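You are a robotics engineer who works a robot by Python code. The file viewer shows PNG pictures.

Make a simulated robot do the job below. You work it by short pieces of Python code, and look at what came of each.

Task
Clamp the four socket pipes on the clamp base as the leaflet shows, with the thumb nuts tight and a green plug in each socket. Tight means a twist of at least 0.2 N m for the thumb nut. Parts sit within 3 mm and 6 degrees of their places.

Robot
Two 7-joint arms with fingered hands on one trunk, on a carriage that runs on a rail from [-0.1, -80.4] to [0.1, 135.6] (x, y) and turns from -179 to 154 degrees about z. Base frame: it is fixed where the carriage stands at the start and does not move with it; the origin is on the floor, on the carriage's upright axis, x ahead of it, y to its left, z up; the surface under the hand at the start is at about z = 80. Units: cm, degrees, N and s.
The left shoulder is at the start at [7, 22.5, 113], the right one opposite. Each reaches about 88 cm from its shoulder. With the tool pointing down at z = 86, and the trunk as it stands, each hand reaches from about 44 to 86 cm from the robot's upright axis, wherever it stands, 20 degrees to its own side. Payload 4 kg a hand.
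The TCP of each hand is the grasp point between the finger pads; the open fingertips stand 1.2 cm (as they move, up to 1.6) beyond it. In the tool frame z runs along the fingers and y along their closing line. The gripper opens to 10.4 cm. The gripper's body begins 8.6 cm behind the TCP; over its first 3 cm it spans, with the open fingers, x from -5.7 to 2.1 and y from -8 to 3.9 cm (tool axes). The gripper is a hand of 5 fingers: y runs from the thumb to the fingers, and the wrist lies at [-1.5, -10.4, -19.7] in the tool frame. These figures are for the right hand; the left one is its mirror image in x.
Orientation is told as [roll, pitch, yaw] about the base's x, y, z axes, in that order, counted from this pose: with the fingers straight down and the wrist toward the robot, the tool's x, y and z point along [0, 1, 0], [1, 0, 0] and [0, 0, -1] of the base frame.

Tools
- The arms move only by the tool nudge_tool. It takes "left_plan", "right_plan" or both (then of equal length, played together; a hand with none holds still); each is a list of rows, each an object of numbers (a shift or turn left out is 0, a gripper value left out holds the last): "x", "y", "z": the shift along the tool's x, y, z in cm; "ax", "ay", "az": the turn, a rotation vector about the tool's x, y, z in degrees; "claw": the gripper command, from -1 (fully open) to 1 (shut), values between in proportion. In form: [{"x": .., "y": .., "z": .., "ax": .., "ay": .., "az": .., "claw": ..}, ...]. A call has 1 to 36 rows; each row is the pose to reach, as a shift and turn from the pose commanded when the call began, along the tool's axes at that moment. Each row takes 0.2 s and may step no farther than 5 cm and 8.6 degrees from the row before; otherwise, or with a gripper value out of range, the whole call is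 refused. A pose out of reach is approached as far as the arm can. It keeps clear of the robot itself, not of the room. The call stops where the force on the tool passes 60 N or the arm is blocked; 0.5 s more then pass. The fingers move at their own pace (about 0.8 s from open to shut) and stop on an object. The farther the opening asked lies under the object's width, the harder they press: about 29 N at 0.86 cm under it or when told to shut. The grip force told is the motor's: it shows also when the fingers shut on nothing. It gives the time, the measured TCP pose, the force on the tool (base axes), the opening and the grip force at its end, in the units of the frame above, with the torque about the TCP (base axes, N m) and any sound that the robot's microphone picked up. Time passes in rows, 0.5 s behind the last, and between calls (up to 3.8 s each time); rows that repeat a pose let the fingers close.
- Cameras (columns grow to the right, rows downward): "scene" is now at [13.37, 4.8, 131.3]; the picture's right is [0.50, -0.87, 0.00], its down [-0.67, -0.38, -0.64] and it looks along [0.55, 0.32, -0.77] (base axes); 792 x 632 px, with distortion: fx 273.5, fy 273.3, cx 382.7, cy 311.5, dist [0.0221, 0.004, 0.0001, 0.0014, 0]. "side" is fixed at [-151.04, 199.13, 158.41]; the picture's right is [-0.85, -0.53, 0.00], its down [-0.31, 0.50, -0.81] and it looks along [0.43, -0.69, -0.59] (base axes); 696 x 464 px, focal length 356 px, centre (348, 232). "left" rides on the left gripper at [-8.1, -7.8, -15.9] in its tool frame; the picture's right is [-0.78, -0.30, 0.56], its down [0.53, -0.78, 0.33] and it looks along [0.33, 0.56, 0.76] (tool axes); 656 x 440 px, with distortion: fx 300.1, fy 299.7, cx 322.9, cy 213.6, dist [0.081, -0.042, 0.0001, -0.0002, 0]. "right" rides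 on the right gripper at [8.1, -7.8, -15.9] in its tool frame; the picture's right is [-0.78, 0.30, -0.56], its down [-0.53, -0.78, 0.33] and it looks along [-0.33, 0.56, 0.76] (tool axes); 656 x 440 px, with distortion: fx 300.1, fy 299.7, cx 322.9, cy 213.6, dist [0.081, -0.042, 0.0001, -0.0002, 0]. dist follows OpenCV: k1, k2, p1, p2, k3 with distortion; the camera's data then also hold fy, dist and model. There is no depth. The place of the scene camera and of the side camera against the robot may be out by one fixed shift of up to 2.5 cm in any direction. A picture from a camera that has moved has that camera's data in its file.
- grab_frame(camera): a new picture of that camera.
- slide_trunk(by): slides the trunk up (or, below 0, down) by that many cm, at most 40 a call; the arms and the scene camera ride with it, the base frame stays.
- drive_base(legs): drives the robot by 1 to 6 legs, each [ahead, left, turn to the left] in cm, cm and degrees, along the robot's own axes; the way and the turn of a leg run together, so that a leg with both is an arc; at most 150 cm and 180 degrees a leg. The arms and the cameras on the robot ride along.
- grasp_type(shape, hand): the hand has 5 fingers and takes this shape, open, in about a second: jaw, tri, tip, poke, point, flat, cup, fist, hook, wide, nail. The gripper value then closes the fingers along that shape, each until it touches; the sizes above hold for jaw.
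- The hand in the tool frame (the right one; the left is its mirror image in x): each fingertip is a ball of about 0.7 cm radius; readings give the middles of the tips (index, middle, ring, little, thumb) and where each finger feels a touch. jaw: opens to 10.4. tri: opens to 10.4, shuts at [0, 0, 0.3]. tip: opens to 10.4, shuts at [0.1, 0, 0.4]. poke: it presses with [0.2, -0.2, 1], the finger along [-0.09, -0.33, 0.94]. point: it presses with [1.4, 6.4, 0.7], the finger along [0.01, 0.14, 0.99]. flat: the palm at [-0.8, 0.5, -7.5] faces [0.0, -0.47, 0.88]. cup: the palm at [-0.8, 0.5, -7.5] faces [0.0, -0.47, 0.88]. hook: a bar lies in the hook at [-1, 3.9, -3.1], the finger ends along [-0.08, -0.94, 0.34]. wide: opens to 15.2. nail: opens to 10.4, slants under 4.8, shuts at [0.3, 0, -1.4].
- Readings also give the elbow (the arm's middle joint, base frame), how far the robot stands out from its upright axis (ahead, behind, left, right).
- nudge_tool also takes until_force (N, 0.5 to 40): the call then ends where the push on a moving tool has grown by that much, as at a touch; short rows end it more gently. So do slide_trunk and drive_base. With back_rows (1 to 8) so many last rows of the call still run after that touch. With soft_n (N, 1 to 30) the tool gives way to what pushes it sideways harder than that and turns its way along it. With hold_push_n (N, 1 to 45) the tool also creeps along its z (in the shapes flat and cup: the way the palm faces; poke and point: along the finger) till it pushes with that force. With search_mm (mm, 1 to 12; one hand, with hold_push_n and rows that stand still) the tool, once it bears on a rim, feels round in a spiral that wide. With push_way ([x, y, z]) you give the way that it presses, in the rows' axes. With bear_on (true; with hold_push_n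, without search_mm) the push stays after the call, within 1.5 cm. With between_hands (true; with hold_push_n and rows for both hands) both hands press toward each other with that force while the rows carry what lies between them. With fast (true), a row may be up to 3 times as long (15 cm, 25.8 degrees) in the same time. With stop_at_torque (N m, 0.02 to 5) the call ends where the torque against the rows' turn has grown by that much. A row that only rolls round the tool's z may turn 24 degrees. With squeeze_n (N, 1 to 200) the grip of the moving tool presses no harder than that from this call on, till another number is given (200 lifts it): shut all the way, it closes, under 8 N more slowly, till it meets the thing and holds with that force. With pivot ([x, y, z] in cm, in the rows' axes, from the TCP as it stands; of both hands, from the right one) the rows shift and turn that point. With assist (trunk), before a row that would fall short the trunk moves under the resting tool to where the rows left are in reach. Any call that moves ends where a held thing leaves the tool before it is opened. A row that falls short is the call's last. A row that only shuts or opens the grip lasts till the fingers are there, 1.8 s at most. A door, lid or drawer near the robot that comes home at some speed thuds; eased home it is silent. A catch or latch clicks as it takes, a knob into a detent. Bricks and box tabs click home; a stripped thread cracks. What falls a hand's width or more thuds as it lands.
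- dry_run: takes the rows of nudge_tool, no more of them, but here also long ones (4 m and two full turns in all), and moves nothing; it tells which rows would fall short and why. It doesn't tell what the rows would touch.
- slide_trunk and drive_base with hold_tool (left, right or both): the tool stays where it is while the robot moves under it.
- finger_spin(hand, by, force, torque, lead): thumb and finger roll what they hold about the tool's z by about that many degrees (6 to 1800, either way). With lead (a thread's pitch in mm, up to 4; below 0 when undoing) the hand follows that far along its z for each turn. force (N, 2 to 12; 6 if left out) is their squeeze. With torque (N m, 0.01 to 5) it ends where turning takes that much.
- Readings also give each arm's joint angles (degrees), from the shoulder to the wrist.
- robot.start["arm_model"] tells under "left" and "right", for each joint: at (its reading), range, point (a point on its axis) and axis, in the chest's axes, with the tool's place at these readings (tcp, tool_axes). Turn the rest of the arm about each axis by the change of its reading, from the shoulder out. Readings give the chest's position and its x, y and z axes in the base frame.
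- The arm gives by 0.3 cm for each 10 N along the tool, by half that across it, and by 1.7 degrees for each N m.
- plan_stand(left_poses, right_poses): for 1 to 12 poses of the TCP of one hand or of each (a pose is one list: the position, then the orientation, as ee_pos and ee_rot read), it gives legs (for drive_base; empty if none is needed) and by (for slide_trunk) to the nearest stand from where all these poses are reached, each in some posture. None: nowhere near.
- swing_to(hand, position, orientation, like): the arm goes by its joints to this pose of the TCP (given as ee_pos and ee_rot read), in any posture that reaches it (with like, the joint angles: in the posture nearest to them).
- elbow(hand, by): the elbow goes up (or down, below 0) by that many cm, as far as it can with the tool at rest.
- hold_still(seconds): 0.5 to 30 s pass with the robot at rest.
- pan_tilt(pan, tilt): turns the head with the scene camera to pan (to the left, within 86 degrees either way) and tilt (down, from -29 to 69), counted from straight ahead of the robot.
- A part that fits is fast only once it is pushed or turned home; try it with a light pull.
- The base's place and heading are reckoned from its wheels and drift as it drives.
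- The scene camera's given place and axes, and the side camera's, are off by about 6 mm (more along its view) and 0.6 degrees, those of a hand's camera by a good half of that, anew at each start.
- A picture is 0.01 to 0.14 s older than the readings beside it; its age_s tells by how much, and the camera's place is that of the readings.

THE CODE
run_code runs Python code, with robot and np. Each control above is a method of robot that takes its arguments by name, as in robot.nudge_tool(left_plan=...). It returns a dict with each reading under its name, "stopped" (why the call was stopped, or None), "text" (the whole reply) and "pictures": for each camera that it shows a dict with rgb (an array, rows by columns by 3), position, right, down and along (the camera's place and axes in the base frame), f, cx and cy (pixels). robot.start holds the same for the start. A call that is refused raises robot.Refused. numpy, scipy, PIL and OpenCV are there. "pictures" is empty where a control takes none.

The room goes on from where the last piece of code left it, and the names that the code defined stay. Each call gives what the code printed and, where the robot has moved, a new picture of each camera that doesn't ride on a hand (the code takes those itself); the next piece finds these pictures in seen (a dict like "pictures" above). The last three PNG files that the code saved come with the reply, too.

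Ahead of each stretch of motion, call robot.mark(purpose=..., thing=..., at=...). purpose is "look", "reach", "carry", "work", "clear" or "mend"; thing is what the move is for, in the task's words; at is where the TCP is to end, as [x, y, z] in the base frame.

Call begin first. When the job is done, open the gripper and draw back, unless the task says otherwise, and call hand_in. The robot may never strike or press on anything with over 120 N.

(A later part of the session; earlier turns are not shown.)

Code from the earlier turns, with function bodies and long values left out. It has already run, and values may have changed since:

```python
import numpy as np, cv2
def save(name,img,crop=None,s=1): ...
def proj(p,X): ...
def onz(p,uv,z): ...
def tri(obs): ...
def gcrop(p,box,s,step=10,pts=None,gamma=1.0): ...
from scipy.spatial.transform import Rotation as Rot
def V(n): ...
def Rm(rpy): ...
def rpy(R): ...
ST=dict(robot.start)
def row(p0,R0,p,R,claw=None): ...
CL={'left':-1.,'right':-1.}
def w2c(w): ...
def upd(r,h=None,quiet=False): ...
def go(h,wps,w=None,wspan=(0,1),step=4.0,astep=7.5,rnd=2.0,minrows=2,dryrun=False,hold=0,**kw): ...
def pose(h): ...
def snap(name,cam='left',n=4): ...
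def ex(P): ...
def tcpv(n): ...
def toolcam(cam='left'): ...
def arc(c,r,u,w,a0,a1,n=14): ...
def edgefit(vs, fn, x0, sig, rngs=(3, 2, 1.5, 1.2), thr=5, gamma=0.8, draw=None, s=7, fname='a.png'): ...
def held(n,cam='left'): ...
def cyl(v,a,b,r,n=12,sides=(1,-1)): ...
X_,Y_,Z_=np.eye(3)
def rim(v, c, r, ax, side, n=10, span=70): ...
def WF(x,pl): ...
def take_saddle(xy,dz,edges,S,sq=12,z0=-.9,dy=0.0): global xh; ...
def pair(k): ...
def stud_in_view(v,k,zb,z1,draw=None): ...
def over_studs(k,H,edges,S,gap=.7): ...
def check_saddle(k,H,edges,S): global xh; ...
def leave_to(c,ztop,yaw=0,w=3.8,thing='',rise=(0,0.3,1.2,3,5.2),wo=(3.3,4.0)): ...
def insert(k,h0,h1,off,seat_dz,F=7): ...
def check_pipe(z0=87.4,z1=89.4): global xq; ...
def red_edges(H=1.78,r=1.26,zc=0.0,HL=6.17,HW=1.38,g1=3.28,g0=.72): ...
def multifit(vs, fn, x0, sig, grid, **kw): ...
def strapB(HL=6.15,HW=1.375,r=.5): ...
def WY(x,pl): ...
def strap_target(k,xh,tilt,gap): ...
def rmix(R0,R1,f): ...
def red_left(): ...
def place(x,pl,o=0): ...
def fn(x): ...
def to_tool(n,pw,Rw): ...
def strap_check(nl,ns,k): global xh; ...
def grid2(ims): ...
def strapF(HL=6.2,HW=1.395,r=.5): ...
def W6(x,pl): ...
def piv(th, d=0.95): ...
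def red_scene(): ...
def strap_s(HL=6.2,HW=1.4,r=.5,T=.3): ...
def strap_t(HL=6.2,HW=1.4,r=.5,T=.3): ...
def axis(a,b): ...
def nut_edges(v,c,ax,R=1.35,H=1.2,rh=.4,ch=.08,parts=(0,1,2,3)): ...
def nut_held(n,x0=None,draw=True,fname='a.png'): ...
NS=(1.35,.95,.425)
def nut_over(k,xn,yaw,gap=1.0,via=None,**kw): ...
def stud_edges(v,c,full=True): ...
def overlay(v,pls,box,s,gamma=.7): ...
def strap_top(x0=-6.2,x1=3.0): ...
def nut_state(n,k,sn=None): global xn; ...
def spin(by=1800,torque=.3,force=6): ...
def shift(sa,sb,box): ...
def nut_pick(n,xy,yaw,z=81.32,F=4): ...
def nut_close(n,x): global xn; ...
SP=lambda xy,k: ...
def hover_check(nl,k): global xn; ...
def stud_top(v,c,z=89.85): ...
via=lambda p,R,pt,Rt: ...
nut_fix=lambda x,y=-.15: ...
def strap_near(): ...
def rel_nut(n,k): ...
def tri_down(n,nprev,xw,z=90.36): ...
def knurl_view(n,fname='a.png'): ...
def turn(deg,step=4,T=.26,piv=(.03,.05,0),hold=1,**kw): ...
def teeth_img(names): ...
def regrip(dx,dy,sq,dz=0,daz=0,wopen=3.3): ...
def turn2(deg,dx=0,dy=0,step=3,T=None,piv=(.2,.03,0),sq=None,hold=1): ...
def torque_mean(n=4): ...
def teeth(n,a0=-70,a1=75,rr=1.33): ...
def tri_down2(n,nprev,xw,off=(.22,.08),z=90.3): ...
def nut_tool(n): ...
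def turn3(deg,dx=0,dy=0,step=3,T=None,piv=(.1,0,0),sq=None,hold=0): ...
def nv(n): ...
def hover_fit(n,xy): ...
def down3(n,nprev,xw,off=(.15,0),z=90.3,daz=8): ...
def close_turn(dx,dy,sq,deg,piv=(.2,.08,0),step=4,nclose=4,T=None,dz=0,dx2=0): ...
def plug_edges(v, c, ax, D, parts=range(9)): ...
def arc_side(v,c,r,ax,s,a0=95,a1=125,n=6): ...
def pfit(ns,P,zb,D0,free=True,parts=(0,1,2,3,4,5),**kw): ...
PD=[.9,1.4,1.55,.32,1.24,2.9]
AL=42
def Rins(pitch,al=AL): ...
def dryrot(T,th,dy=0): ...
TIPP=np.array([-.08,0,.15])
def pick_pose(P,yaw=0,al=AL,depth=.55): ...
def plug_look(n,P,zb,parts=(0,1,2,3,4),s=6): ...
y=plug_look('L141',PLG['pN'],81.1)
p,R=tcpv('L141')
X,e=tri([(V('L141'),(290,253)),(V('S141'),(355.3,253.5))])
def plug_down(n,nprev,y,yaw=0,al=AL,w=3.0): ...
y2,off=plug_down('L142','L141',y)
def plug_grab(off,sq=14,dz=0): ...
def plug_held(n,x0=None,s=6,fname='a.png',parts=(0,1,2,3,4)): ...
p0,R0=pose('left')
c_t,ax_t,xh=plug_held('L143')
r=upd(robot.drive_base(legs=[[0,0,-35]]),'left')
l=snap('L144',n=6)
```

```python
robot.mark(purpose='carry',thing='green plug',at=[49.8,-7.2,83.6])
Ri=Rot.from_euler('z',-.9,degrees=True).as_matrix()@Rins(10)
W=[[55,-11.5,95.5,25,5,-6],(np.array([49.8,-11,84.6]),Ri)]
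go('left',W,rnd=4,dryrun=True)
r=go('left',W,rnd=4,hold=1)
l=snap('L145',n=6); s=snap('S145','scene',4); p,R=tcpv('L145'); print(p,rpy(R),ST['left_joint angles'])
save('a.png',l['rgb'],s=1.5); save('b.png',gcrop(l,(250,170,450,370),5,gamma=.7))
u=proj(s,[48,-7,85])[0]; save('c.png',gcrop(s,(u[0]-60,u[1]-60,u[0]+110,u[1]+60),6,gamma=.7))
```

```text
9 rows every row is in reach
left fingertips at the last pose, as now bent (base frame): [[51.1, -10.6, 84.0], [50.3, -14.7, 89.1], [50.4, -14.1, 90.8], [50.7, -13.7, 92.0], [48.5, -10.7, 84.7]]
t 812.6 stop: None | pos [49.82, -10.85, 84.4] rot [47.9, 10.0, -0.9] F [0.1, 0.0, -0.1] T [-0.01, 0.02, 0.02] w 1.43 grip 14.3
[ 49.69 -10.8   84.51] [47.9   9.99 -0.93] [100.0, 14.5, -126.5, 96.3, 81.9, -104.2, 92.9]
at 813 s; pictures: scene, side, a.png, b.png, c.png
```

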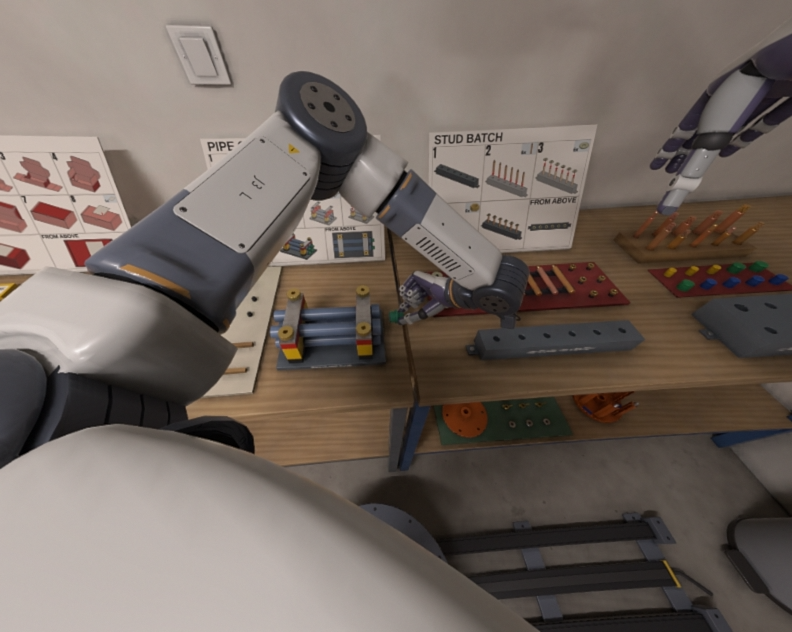

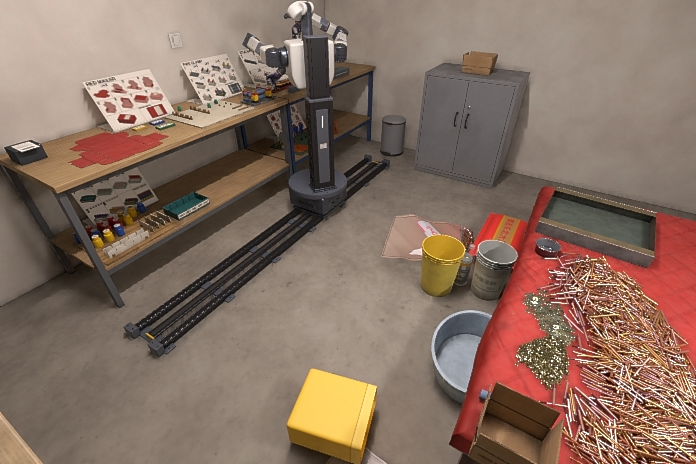

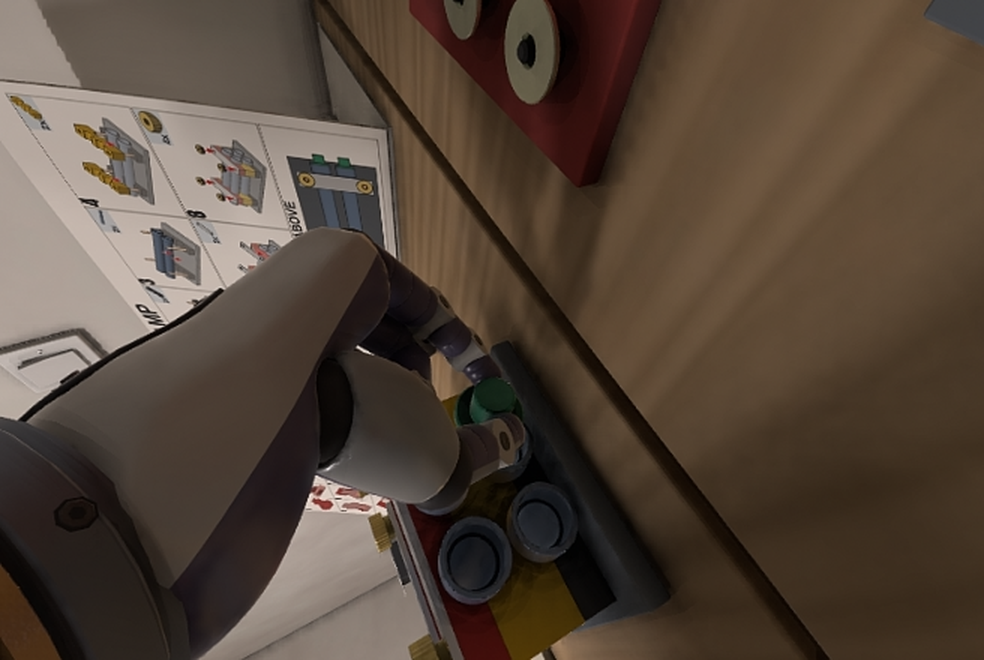

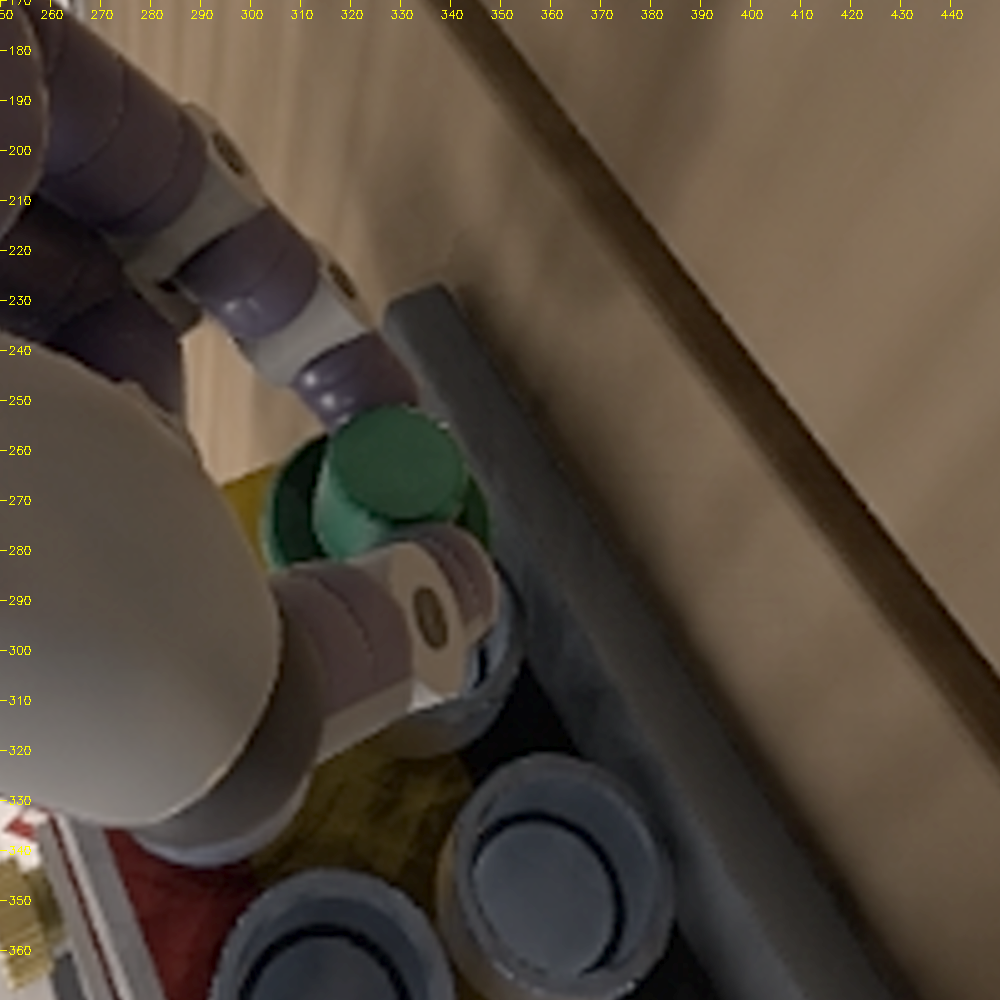

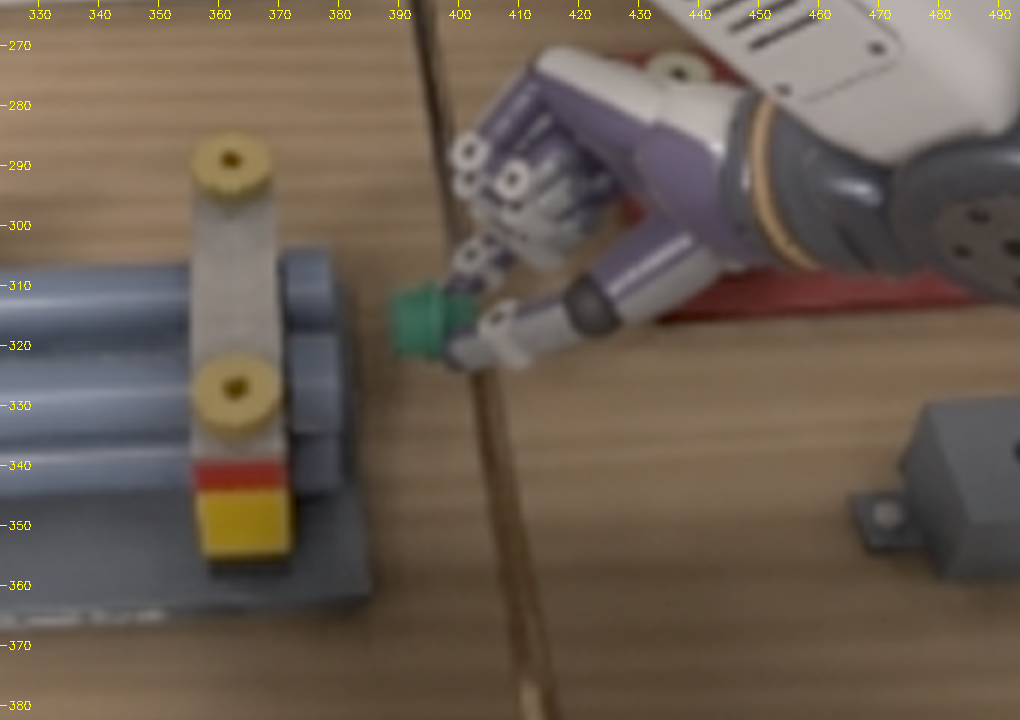

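```python
from matplotlib.path import Path as MP
```

```text
Traceback (most recent call last):
  File "code229", line 1, in <module>
    from matplotlib.path import Path as MP
ModuleNotFoundError: No module named 'matplotlib'
at 813 s; pictures: none, as the robot has not moved
```

```python
def circ_y(c,r,n=24,a0=0,a1=345): return arc(c,r,X_,Z_,a0,a1,n)
def sock_fit(n,cs,draw=(280,280,400,410),fname='a.png',ri=1.28,free_r=False):
    v=V(n); out=[]
    def fn(x):
        rr=x[-2:] if free_r else (1.56,ri)
        return [[circ_y(x[3*i:3*i+3],r) for i in range(len(cs)) for r in rr]]
    x0=np.ravel(cs).astype(float); sig=[.3,.05,.3]*len(cs)
    for i in range(len(cs)):
        x0[3*i:3*i+3]=multifit([v],lambda y:[[circ_y(y,1.56),circ_y(y,ri)]],x0[3*i:3*i+3],[.3,.03,.3],[(0,np.arange(-.8,.81,.1)),(2,np.arange(-.8,.81,.1))],gamma=.6,thr=2)
    if free_r: x0=np.r_[x0,1.56,ri]; sig+=[.1,.1]
    return edgefit([v],fn,x0,sig,rngs=(1.5,1.2),gamma=.6,thr=2,draw=draw,fname=fname)
xs=sock_fit('L145',[(45.8,-5.95,83.54),(45.8,-5.95,87.05)],free_r=True)
```

```text
fit [45.61 -5.95 84.11] sd [0.01 0.03 0.01] n 31 med px 0.48
fit [45.57 -5.95 86.88] sd [0.01 0.03 0.01] n 43 med px 0.36
fit [45.63 -5.95 84.14 45.56 -5.94 86.89  1.58  1.25] sd [0.01 0.05 0.02 0.01 0.05 0.01 0.01 0.01] n 72 med px 0.26
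at 813 s; pictures: a.png
```

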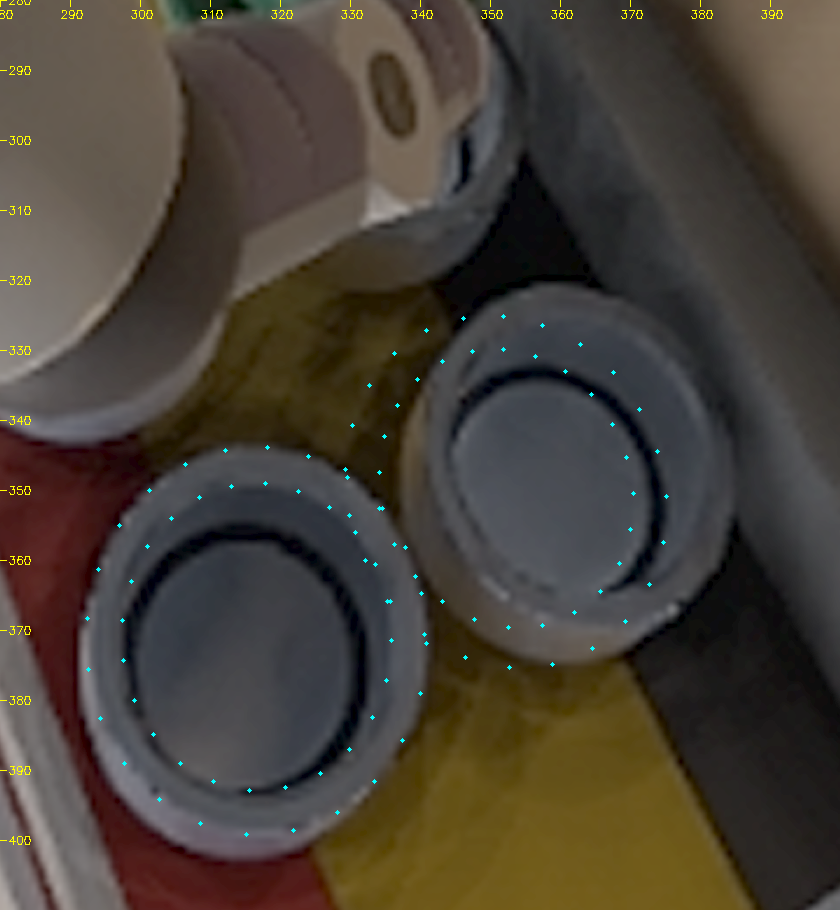

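```python
SOC={'ln':(-2,0),'lf':(2,0),'un':(-2,3.5),'uf':(2,3.5)}
HANDPOLY=np.array([(0,284),(60,245),(150,185),(205,148),(235,150),(262,172),(300,196),(322,230),(338,250),(348,262),(352,292),(346,312),(314,326),(302,346),(275,346),(210,322),(150,400),(120,440),(0,440)],np.float32)
def vis(v,P,poly=HANDPOLY): return np.array([cv2.pointPolygonTest(poly,(float(a),float(b)),False)<0 for a,b in proj(v,P)])
def split(q,m):
    out=[];cur=[]
    for i in range(len(q)):
        if m[i]: cur.append(i)
        if (not m[i] or i==len(q)-1):
            if len(cur)>=2: out.append(cur)
            cur=[]
    return out
def sock_edges(v,c,L=1.56,ri=1.27):
    c=np.array(c,float)
    return [rim(v,c,1.55,-Y_,-1,18,80),rim(v,c+[0,L-.05,0],1.55,-Y_,1,14,60),circ_y(c,ri,24)]
def sock_all(x,v,keys):
    return [q for k in keys for q in sock_edges(v,np.array(x[:3])+[SOC[k][0],-.0157*SOC[k][0],SOC[k][1]*x[3]/3.5],x[4],x[5])]
def sockfit(n,x0,keys=('ln','un','lf','uf'),sy=.1,draw=(270,250,410,420),s=6,fname='a.png',grid=.5,poly=HANDPOLY):
    v=V(n); x0=np.r_[x0[:3],3.5,1.56,1.27]
    def masked(x):
        pl=sock_all(x,v,keys); return [split(q,vis(v,q,poly)) for q in pl]
    for it in range(2):
        M=masked(x0); fn=lambda x:[[q[i] for q,m in zip(sock_all(x,v,keys),M) for i in m]]
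        g=np.arange(-grid,grid+.01,.1) if it==0 else [0]
        x0=multifit([v],fn,x0,[.3,sy,.3,.03,.1,.02],[(0,g),(2,g)],gamma=.6,thr=2,draw=draw if it else None,s=s,fname=fname)
    return x0
xs=sockfit('L145',(47.6,-5.95,83.4),sy=.3)
```

```text
fit [47.53 -6.24 83.42  3.52  1.56  1.23] sd [0.01 0.07 0.03 0.02 0.07 0.01] n 106 med px 0.19
fit [47.52 -6.25 83.42  3.52  1.54  1.23] sd [0.01 0.06 0.02 0.01 0.06 0.01] n 108 med px 0.18
at 813 s; pictures: a.png
```

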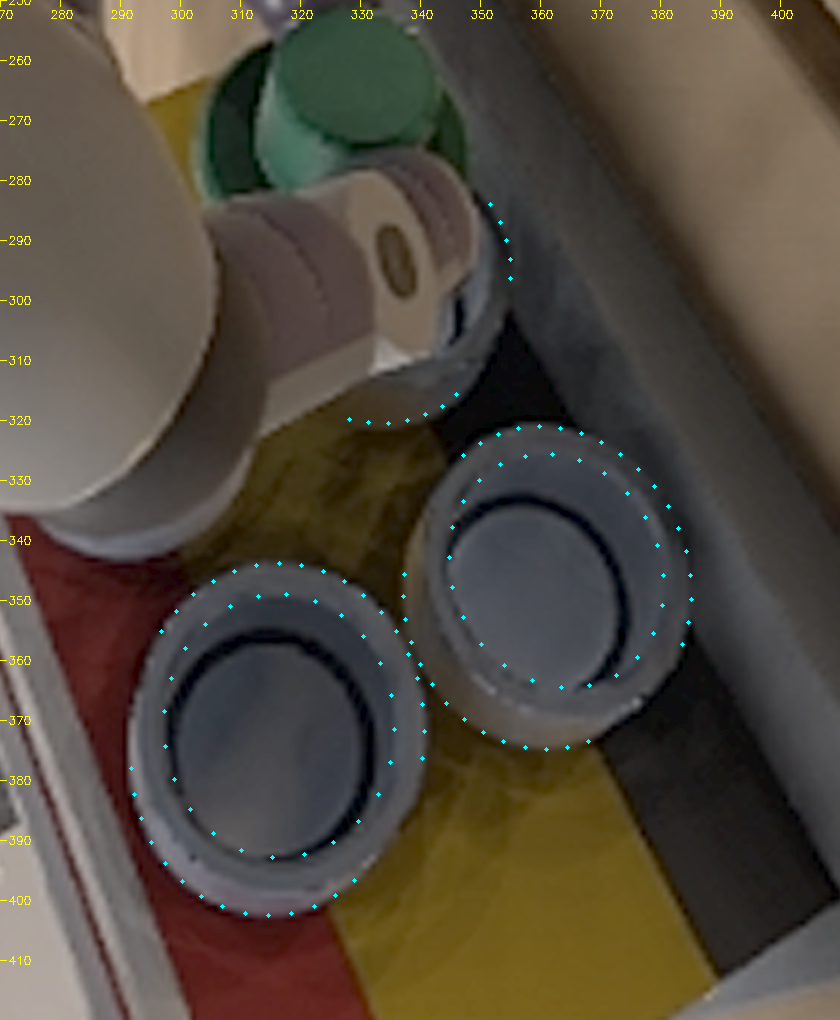

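```python
THUMB=np.array([(280,286),(303,283),(318,279),(326,275),(336,272),(346,274),(351,288),(349,302),(300,340),(280,340)],np.float32)
def plug_hand_edges(v,c,ax):
    rk,hk,rf,tf,rs,H=PD; ch=.04
    u=np.cross(ax,[.3,.9,.1]); u/=np.linalg.norm(u); w=np.cross(ax,u)
    return [rim(v,c-ax*ch,rk-ch*.5,ax,-1,16,85),rim(v,c-ax*ch,rk-ch*.7,ax,1,12,70)]+cyl(v,c-ax*.2,c-ax*(hk-.1),rk,6)+[rim(v,c-ax*hk,rk,ax,1,14,85)]+[arc_side(v,c-ax*(hk+ch),rf-ch*.5,ax,s,85,135,9) for s in(1,-1)]+[rim(v,c-ax*(hk+tf-ch),rf-ch*.5,ax,1,20,85)]
def plug_side_edges(v,c,ax):
    rk,hk,rf,tf,rs,H=PD
    return cyl(v,c-ax*(hk+tf+.2),c-ax*(H-.15),rs,5)+[rim(v,c-ax*H,rs,ax,1,12,70),rim(v,c-ax*(hk+tf),rf,ax,1,12,70)]
def sock_side_edges(v,x,keys=('ln','un','uf')):
    out=[]
    for k in keys:
        c=np.array(x[:3])+[SOC[k][0],-.0157*SOC[k][0],SOC[k][1]]
        cy=cyl(v,c+[0,.25,0],c+[0,1.3,0],1.56,5)
        cy.sort(key=lambda q:q[0,0])
        if k=='uf': out+=[cy[1],rim(v,c,1.55,-Y_,1,10,55)]
        if k=='un': out+=[cy[0],rim(v,c,1.55,-Y_,1,10,55)]
        if k=='ln': out+=[cy[0]]
    return out
def nuts_edges(v,x):
    return [q for sx in(-4.81,4.81) for q in nut_edges(v,np.array(x[:3])+[sx+.05,3.13-.0157*sx,7.02],Z_,*NS)]
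def axw(a,b): 
    d=np.array([np.tan(np.radians(a)),-1,np.tan(np.radians(b))]); return d/np.linalg.norm(d)
def joint_fit(nl,ns,xs0,c0,ab0=(0,0),keys=('ln','un','lf','uf'),poly=HANDPOLY,skeys=('ln','un','uf'),side=True):
    v=V(nl); s=V(ns)
    g=np.arange(-1,1.01,.1)
    xn=multifit([s],lambda y:[nuts_edges(s,y)],xs0[:3],[.5,.5,.02],[(0,g),(1,g)],thr=3); d0=xn-xs0[:3]
    full=lambda x:np.r_[x[:3],3.51,1.55,1.24]
    MS=[split(q,vis(v,q,poly)) for q in sock_all(full(xs0),v,keys)] if keys else []
    MPg=[split(q,vis(v,q,THUMB)) for q in plug_hand_edges(v,np.array(c0),axw(*ab0))]
    def fn(x):
        c=x[3:6]; ax=axw(x[6],x[7]); d=x[8:11]
        A=[q[i] for q,m in zip(sock_all(full(x),v,keys),MS) for i in m]+[q[i] for q,m in zip(plug_hand_edges(v,c,ax),MPg) for i in m]
        B=nuts_edges(s,x[:3]+d+[0,x[11],0])+sock_side_edges(s,x[:3]+d,skeys)+(plug_side_edges(s,c+d,ax) if side else [])
        return [A,B]
    x0=np.r_[xs0[:3],c0,ab0,d0,0]
    x=edgefit([v,s],fn,x0,[.3,.3,.3,.3,.3,.3,6,6,.3,.3,.3,.15],rngs=(2,1.5,1.2,1.2),gamma=.6,thr=2)
    A,B=fn(x); U=proj(v,np.vstack(A)); Us=proj(s,np.vstack(B))
    im1=overlay(v,[A],(270,230,400,410),5,gamma=.55); b=(int(Us[:,0].min())-8,int(Us[:,1].min())-8,int(Us[:,0].max())+18,int(Us[:,1].max())+12); im2=overlay(s,[B],b,11)
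    H=max(im1.shape[0],im2.shape[0]); save('a.png',np.hstack([np.pad(i,((0,H-i.shape[0]),(0,0),(0,0))) for i in(im1,im2)]))
    return x
p,R=tcpv('L145'); c0=p+R@c_t; a0=R@ax_t; print(c0,a0)
xj=joint_fit('L145','S145',xs,c0,(np.degrees(a0[0]),np.degrees(a0[2])))
print('knob in tool',R.T@(xj[3:6]-p),'axis',R.T@axw(*xj[6:8]))
```

```text
[ 49.82 -11.11  84.39] [ 0.05 -1.   -0.07]
fit [47.84 -5.99 83.42] sd [0.02 0.02 0.02] n 113 med px 0.28
fit [ 47.52  -6.26  83.43  49.82 -11.15  84.36   2.73  -5.04   0.11   0.17
   0.21   0.09] sd [0.01 0.03 0.01 0.03 0.04 0.02 0.64 0.53 0.09 0.04 0.11 0.03] n 328 med px 0.26
knob in tool [-0.33  0.15 -0.18] axis [-0.72  0.08 -0.69]
at 813 s; pictures: a.png
```

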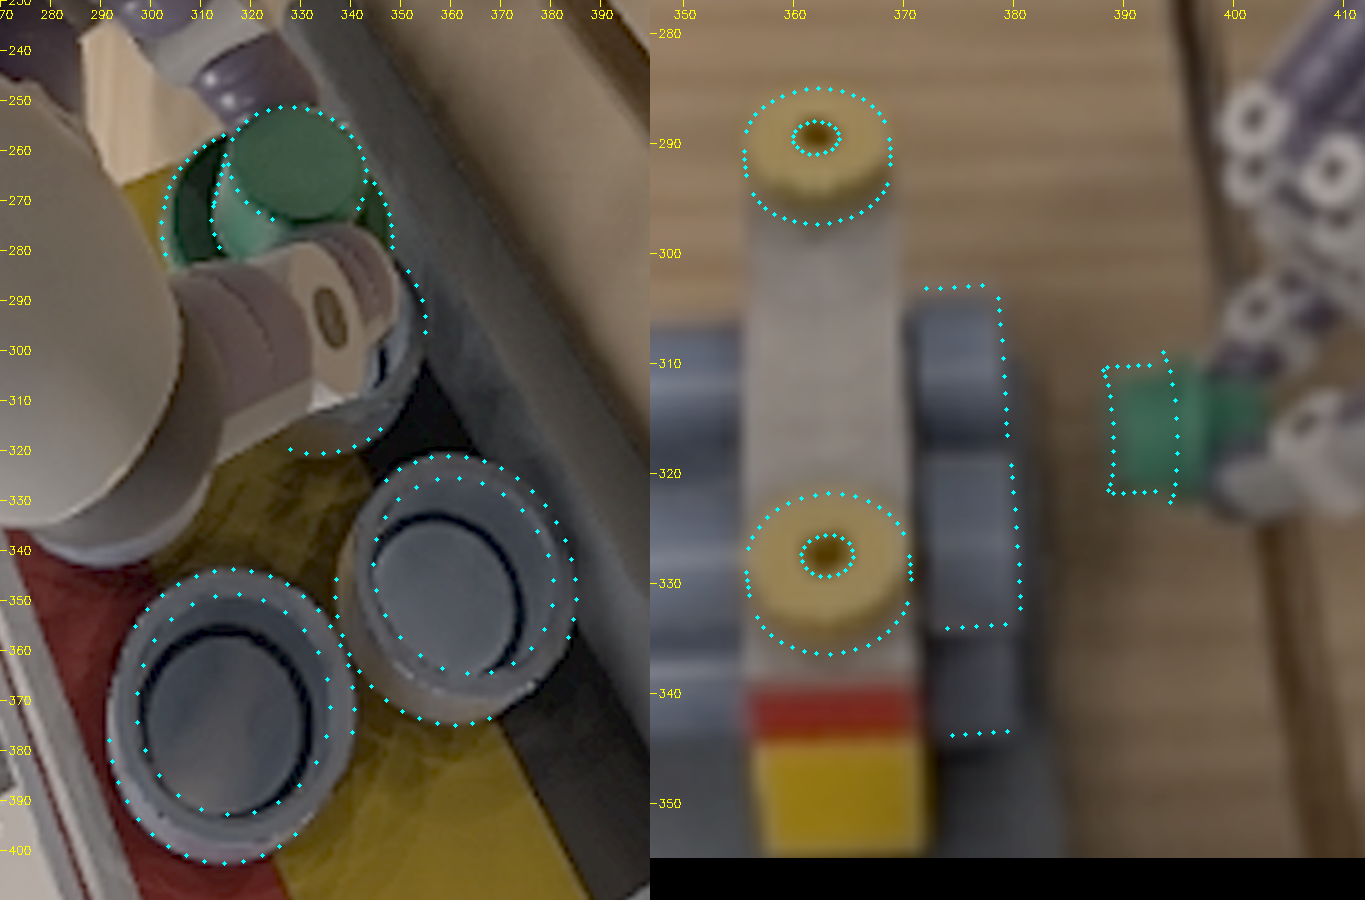

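```python
s=V('S145'); p,R=tcpv('L145'); d=xj[8:11]
def ins_target(nl,xj,key,gap):
    p,R=tcpv(nl); c=xj[3:6]; ax=axw(*xj[6:8]); want=axw(-.9,0)
    rv=np.cross(ax,want); dR=Rot.from_rotvec(rv/np.linalg.norm(rv)*np.arcsin(np.linalg.norm(rv))).as_matrix()
    m=xj[:3]+[SOC[key][0],-.0157*SOC[key][0],SOC[key][1]*3.51/3.5]
    ct=m+want*(PD[5]+gap)
    return p,R,ct+dR@(p-c),dR@R,m
_,_,pt,Rt,m=ins_target('L145',xj,'lf',-1.18)
for uv,z in(((401.5,288),91.6),((401.5,293),89.8)):
    X=onz(s,[uv],z+d[2])[0]-d; xt=R.T@(X-p); print('PIP',X,'tool',xt,'when home',pt+Rt@xt)
print(pt,rpy(Rt),m)
```

```text
PIP [ 51.01 -10.96  91.6 ] tool [ 5.26  0.07 -4.94] when home [50.73 -7.27 90.62]
PIP [ 51.35 -11.1   89.8 ] tool [ 3.89  0.72 -3.9 ] when home [51.05 -7.58 88.84]
[49.4  -7.64 83.54] [42.79  9.79 -5.43] [49.52 -6.29 83.43]
at 813 s; pictures: none, as the robot has not moved
```

```python
def ins_move(nl,xj,key,gap,fs=(.5,1,1),**kw):
    p,R,pt,Rt,m=ins_target(nl,xj,key,gap); p0,R0=pose('left')
    Rt=Rt@R.T@R0
    rows=[row(p0,R0,p0+(pt-p)*f,rmix(R0,Rt,f)) for f in fs]
    return upd(robot.nudge_tool(left_plan=rows,**kw),'left')
def relook(k,xj,nprev,**kw):
    nl,ns='L%d'%k,'S%d'%k
    snap(nl,n=8); snap(ns,'scene',6); p,R=tcpv(nl); pp,Rp=tcpv(nprev)
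    c0=p+R@Rp.T@(xj[3:6]-pp); a0=R@Rp.T@axw(*xj[6:8])
    kk={k_:kw[k_] for k_ in('keys','poly') if k_ in kw}
    xs=sockfit(nl,xj[:3],sy=.1,grid=.4,**kk)
    x=joint_fit(nl,ns,xs,c0,(np.degrees(np.arctan(a0[0]/-a0[1])),np.degrees(np.arctan(a0[2]/-a0[1]))),**kw)
    print('knob in tool',R.T@(x[3:6]-p),'axis',R.T@axw(*x[6:8]))
    return x
def report(x,key):
    m=x[:3]+[SOC[key][0],-.0157*SOC[key][0],SOC[key][1]]; ax=axw(*x[6:8])
    print('shank tip - mouth',x[3:6]-ax*PD[5]-m,'flange - mouth',x[3:6]-ax*(PD[1]+PD[3])-m,'tilt',x[6]+.9,x[7])
r=ins_move('L145',xj,'lf',.5,fs=(.35,.7,1,1),until_force=3)
xj2=relook(146,xj,'L145'); report(xj2,'lf')
```

```text
t 813.7 stop: None | pos [49.61, -9.49, 83.54] rot [42.8, 9.9, -5.4] F [0.6, 0.5, 0.2] T [0.05, 0.03, 0.05] w 1.43 grip 14.1
fit [47.47 -6.37 83.5   3.49  1.43  1.22] sd [0.02 0.07 0.03 0.02 0.04 0.01] n 98 med px 0.17
fit [47.47 -6.41 83.51  3.48  1.41  1.22] sd [0.01 0.05 0.02 0.01 0.04 0.01] n 98 med px 0.18
fit [47.76 -5.98 83.51] sd [0.02 0.02 0.02] n 112 med px 0.24
fit [47.51 -6.27 83.45 49.67 -9.51 83.26 -1.68  2.17  0.27  0.17  0.02  0.12] sd [0.01 0.03 0.01 0.03 0.04 0.02 0.73 0.47 0.09 0.03 0.1  0.03] n 311 med px 0.24
knob in tool [-0.19  0.32  0.2 ] axis [-0.7   0.05 -0.71]
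shank tip - mouth [ 0.25 -0.31 -0.3 ] flange - mouth [ 0.22 -1.49 -0.25] tilt -0.7768690809883351 2.1655367551514657
at 814 s; pictures: scene, side, a.png
```

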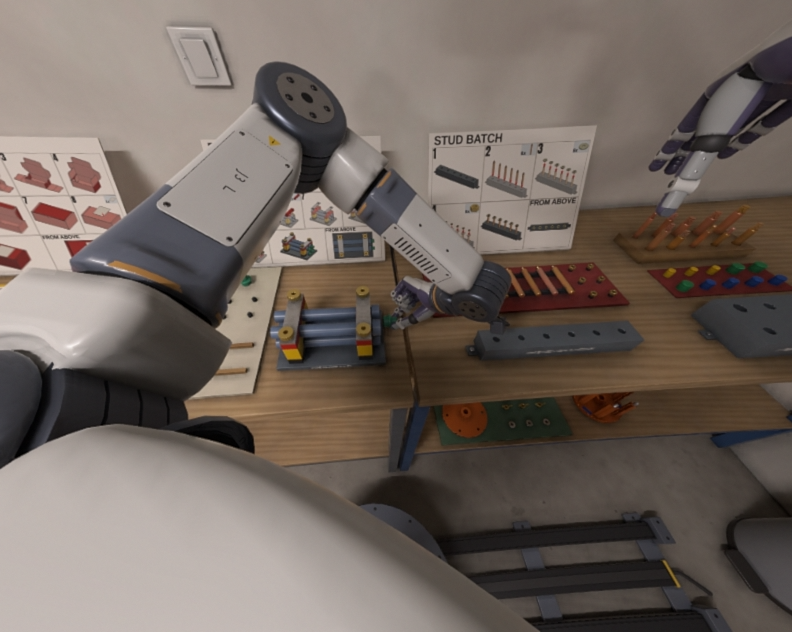

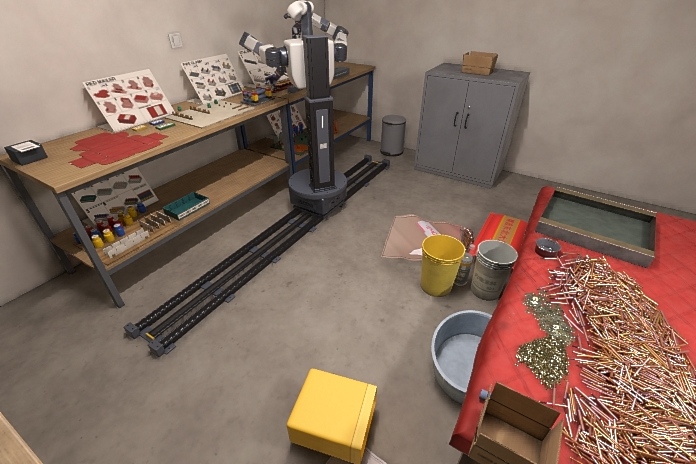

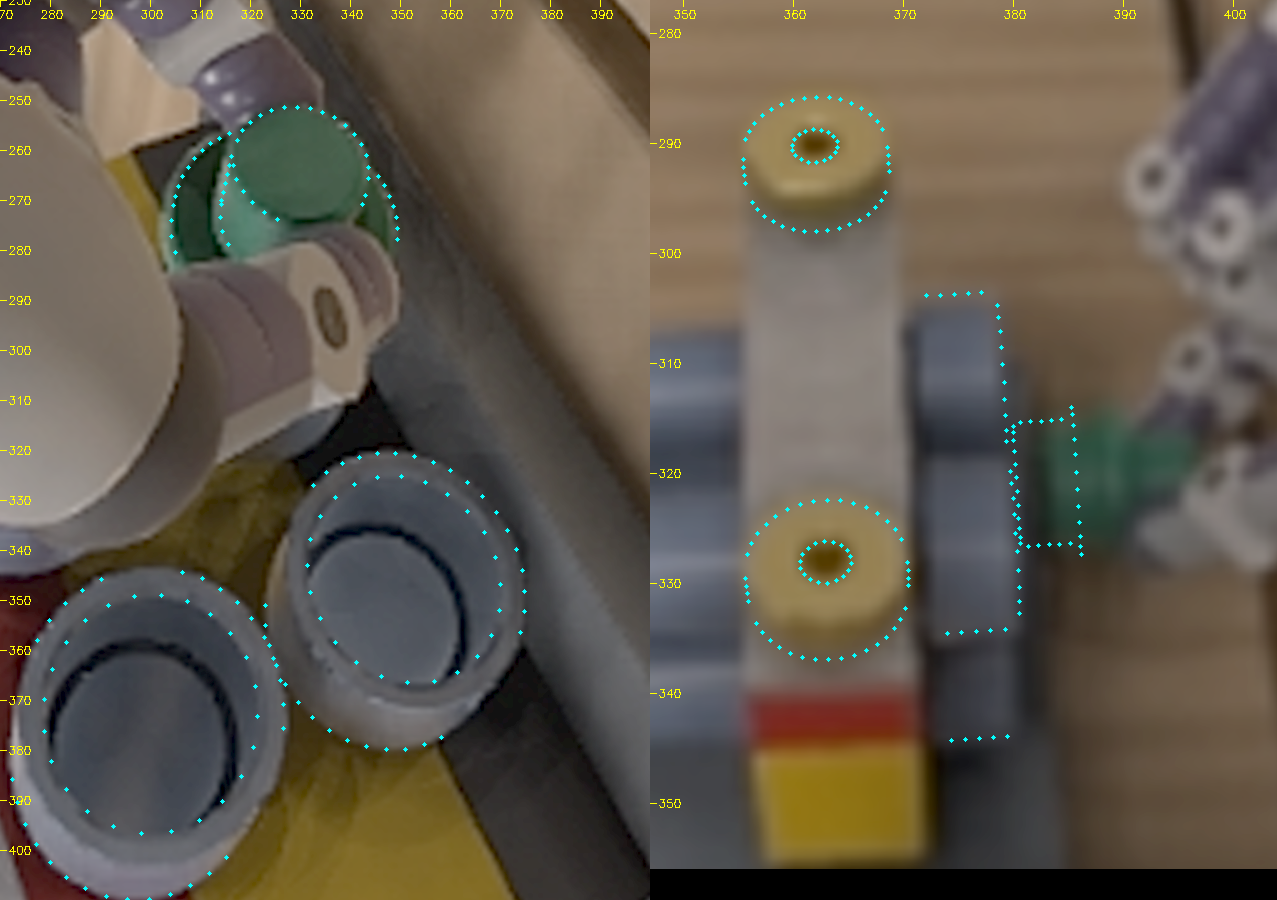

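```python
HP=(np.array([-.32,.15,-.18]),np.array([-.712,.072,-.698]))
def rigid(nl,xs,HP):
    p,R=tcpv(nl); c=p+R@HP[0]; a=R@HP[1]
    return np.r_[xs[:3],c,np.degrees(np.arctan(a[0]/-a[1])),np.degrees(np.arctan(a[2]/-a[1]))]
xr=rigid('L146',xj2,HP); report(xr,'lf')
s=V('S146'); d=np.array([.11,.17,.21]); 
save('a.png',overlay(s,[plug_side_edges(s,xr[3:6]+d,axw(*xr[6:8])),sock_side_edges(s,xr[:3]+d)],(355,295,410,350),16))
```

```text
shank tip - mouth [ 0.04 -0.65 -0.02] flange - mouth [ 0.02 -1.83  0.  ] tilt 0.019956472127359293 0.934143709126431
at 814 s; pictures: a.png
```

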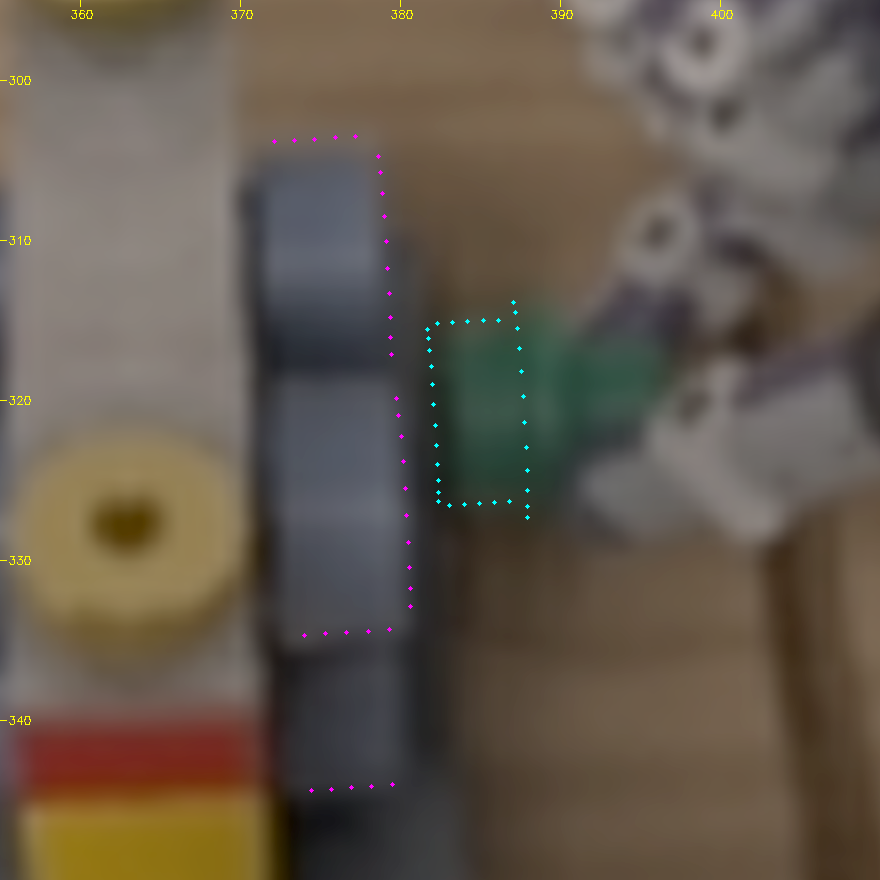

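```python
robot.mark(purpose='work',thing='green plug',at=[49.6,-7.6,83.55])
UY=np.array([.0157,1,0])
def push(dist,step=.25,F=6,dxz=(0,0),hold=0,**kw):
    p0,R0=pose('left'); n=int(np.ceil(abs(dist)/step-1e-6))
    rows=[row(p0,R0,p0+UY*dist*(i+1)/n+[dxz[0],0,dxz[1]],R0) for i in range(n)]; rows+=[rows[-1]]*hold
    r=upd(robot.nudge_tool(left_plan=rows,until_force=F,**kw),'left')
    print([l for l in r['text'].split('\n') if any(k in l for k in('sound','heard','stopped','click','microphone'))],[r['left_fingertips'][i] for i in(0,4)],r.get('left_touch'))
    p1,_=pose('left'); print('moved',p1-p0); return r
r=push(2.1,F=6,dxz=(-.03,0))
snap('L147',n=8); s=snap('S147','scene',6)
save('a.png',np.hstack([gcrop(V('L147'),(270,230,400,410),5,gamma=.55),gcrop(s,(350,280,410,370),10,gamma=.7)]))
```

```text
t 816.1 stop: stopped in row 9 (left hand): the force on the tool changed by as much as was asked; the commanded pose now lies on the row's line, as far along as the tool got | pos [49.54, -8.08, 83.53] rot [42.8, 9.9, -5.3] F [0.3, -0.1, 0.1] T [0.05, -0.02, -0.01] w 1.41 grip 14.3
["stopped in row 9 (left hand): the force on the tool changed by as much as was asked; the commanded pose now lies on the row's line, as far along as the tool got"] [[-0.12, 1.32, 0.38], [-0.16, -1.44, 0.28]] [[0.1, 0.98, 0.45], None, None, None, [0.06, -0.99, 0.5]]
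moved [0.2  1.51 0.12]
at 816 s; pictures: scene, side, a.png
```

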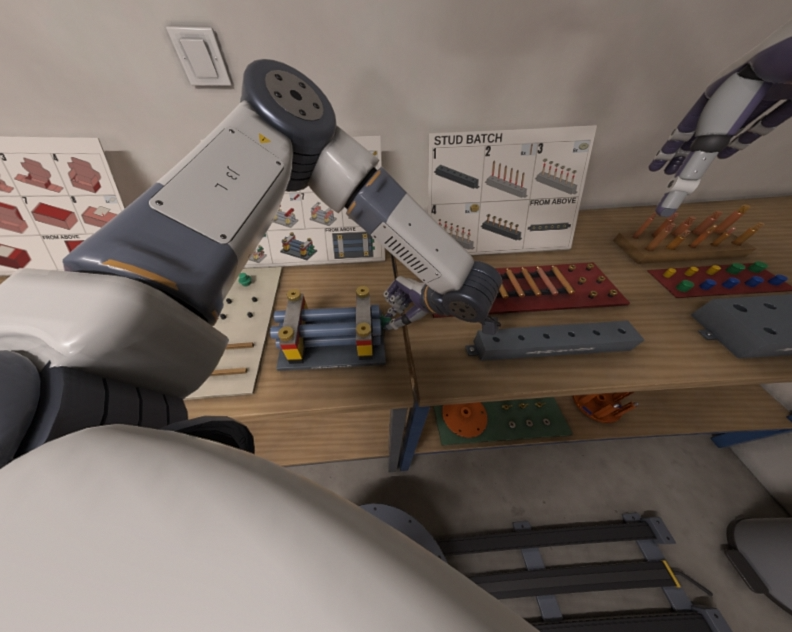

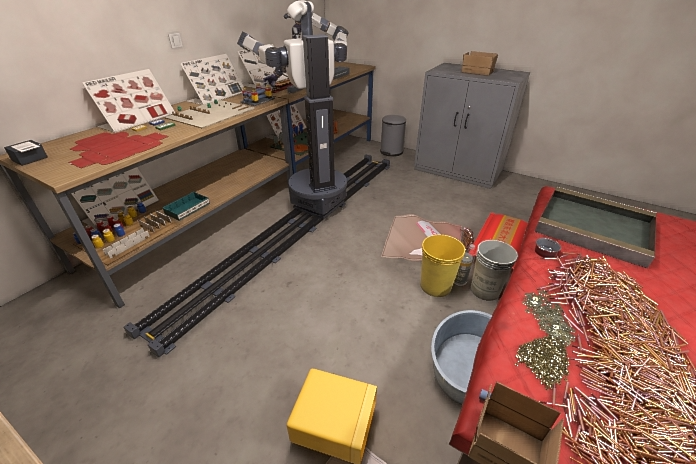

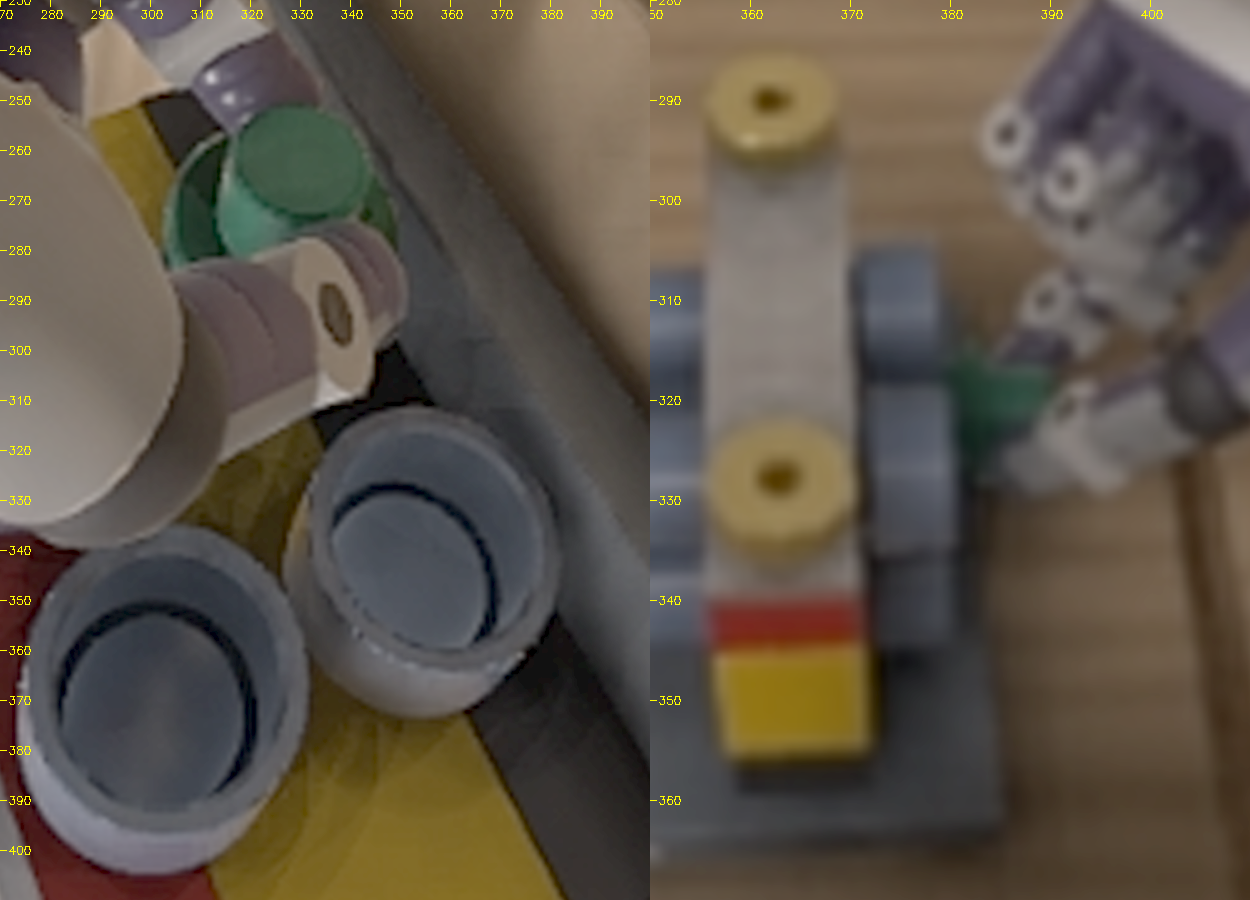

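```python
xs=sockfit('L147',xj2[:3],keys=('ln','un'),sy=.1,grid=.4)
xr=rigid('L147',xs,HP); report(xr,'lf')
def plug_in_hand(n,HP,fname='b.png'):
    t=held(n); c0,a0=HP; a0=a0/np.linalg.norm(a0); e1=np.cross(a0,Y_); e1/=np.linalg.norm(e1); e2=np.cross(e1,a0)
    axf=lambda x:(lambda a:a/np.linalg.norm(a))(a0+e1*np.radians(x[3])+e2*np.radians(x[4]))
    M=[split(q,vis(t,q,THUMB)) for q in plug_hand_edges(t,c0,a0)]
    fn=lambda x:[[q[i] for q,m in zip(plug_hand_edges(t,x[:3],axf(x)),M) for i in m]]
    x=multifit([t],fn,np.r_[c0,0,0],[.15,.1,.15,5,6],[(0,np.arange(-.2,.21,.1)),(1,np.arange(-.1,.11,.1)),(3,np.arange(-8,9,4)),(4,[-4,0,4])],gamma=.6,thr=2,draw=(290,235,365,305),s=8,fname=fname)
    print('in hand',x[:3],axf(x)); return x[:3],axf(x)
for n in('L145','L146','L147'): H2=plug_in_hand(n,HP)
report(rigid('L147',xs,H2),'lf')
```

```text
fit [47.61 -6.31 83.64  3.47  1.39  1.23] sd [0.01 0.05 0.03 0.01 0.04 0.01] n 92 med px 0.14
fit [47.61 -6.32 83.65  3.47  1.38  1.23] sd [0.01 0.05 0.02 0.01 0.03 0.01] n 89 med px 0.14
shank tip - mouth [ 0.14  0.91 -0.1 ] flange - mouth [ 0.12 -0.27 -0.08] tilt 0.02090592779447842 0.8523954238457414
fit [-0.18  0.3   0.08 -0.09 -0.04] sd [0.05 0.06 0.1  0.47 0.68] n 51 med px 0.24
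in hand [-0.18  0.3   0.08] [-0.71  0.07 -0.7 ]
fit [-0.49  0.04 -0.44 -0.12 -2.39] sd [0.04 0.05 0.09 0.5  0.67] n 48 med px 0.18
in hand [-0.49  0.04 -0.44] [-0.72  0.03 -0.7 ]
fit [-0.44  0.12 -0.25 -1.64 -1.28] sd [0.05 0.05 0.09 0.48 0.58] n 47 med px 0.26
in hand [-0.44  0.12 -0.25] [-0.73  0.05 -0.68]
shank tip - mouth [ 0.17  0.78 -0.05] flange - mouth [ 0.12 -0.4  -0.06] tilt -1.5244924193860432 -0.5451587175353473
at 816 s; pictures: a.png, b.png
```

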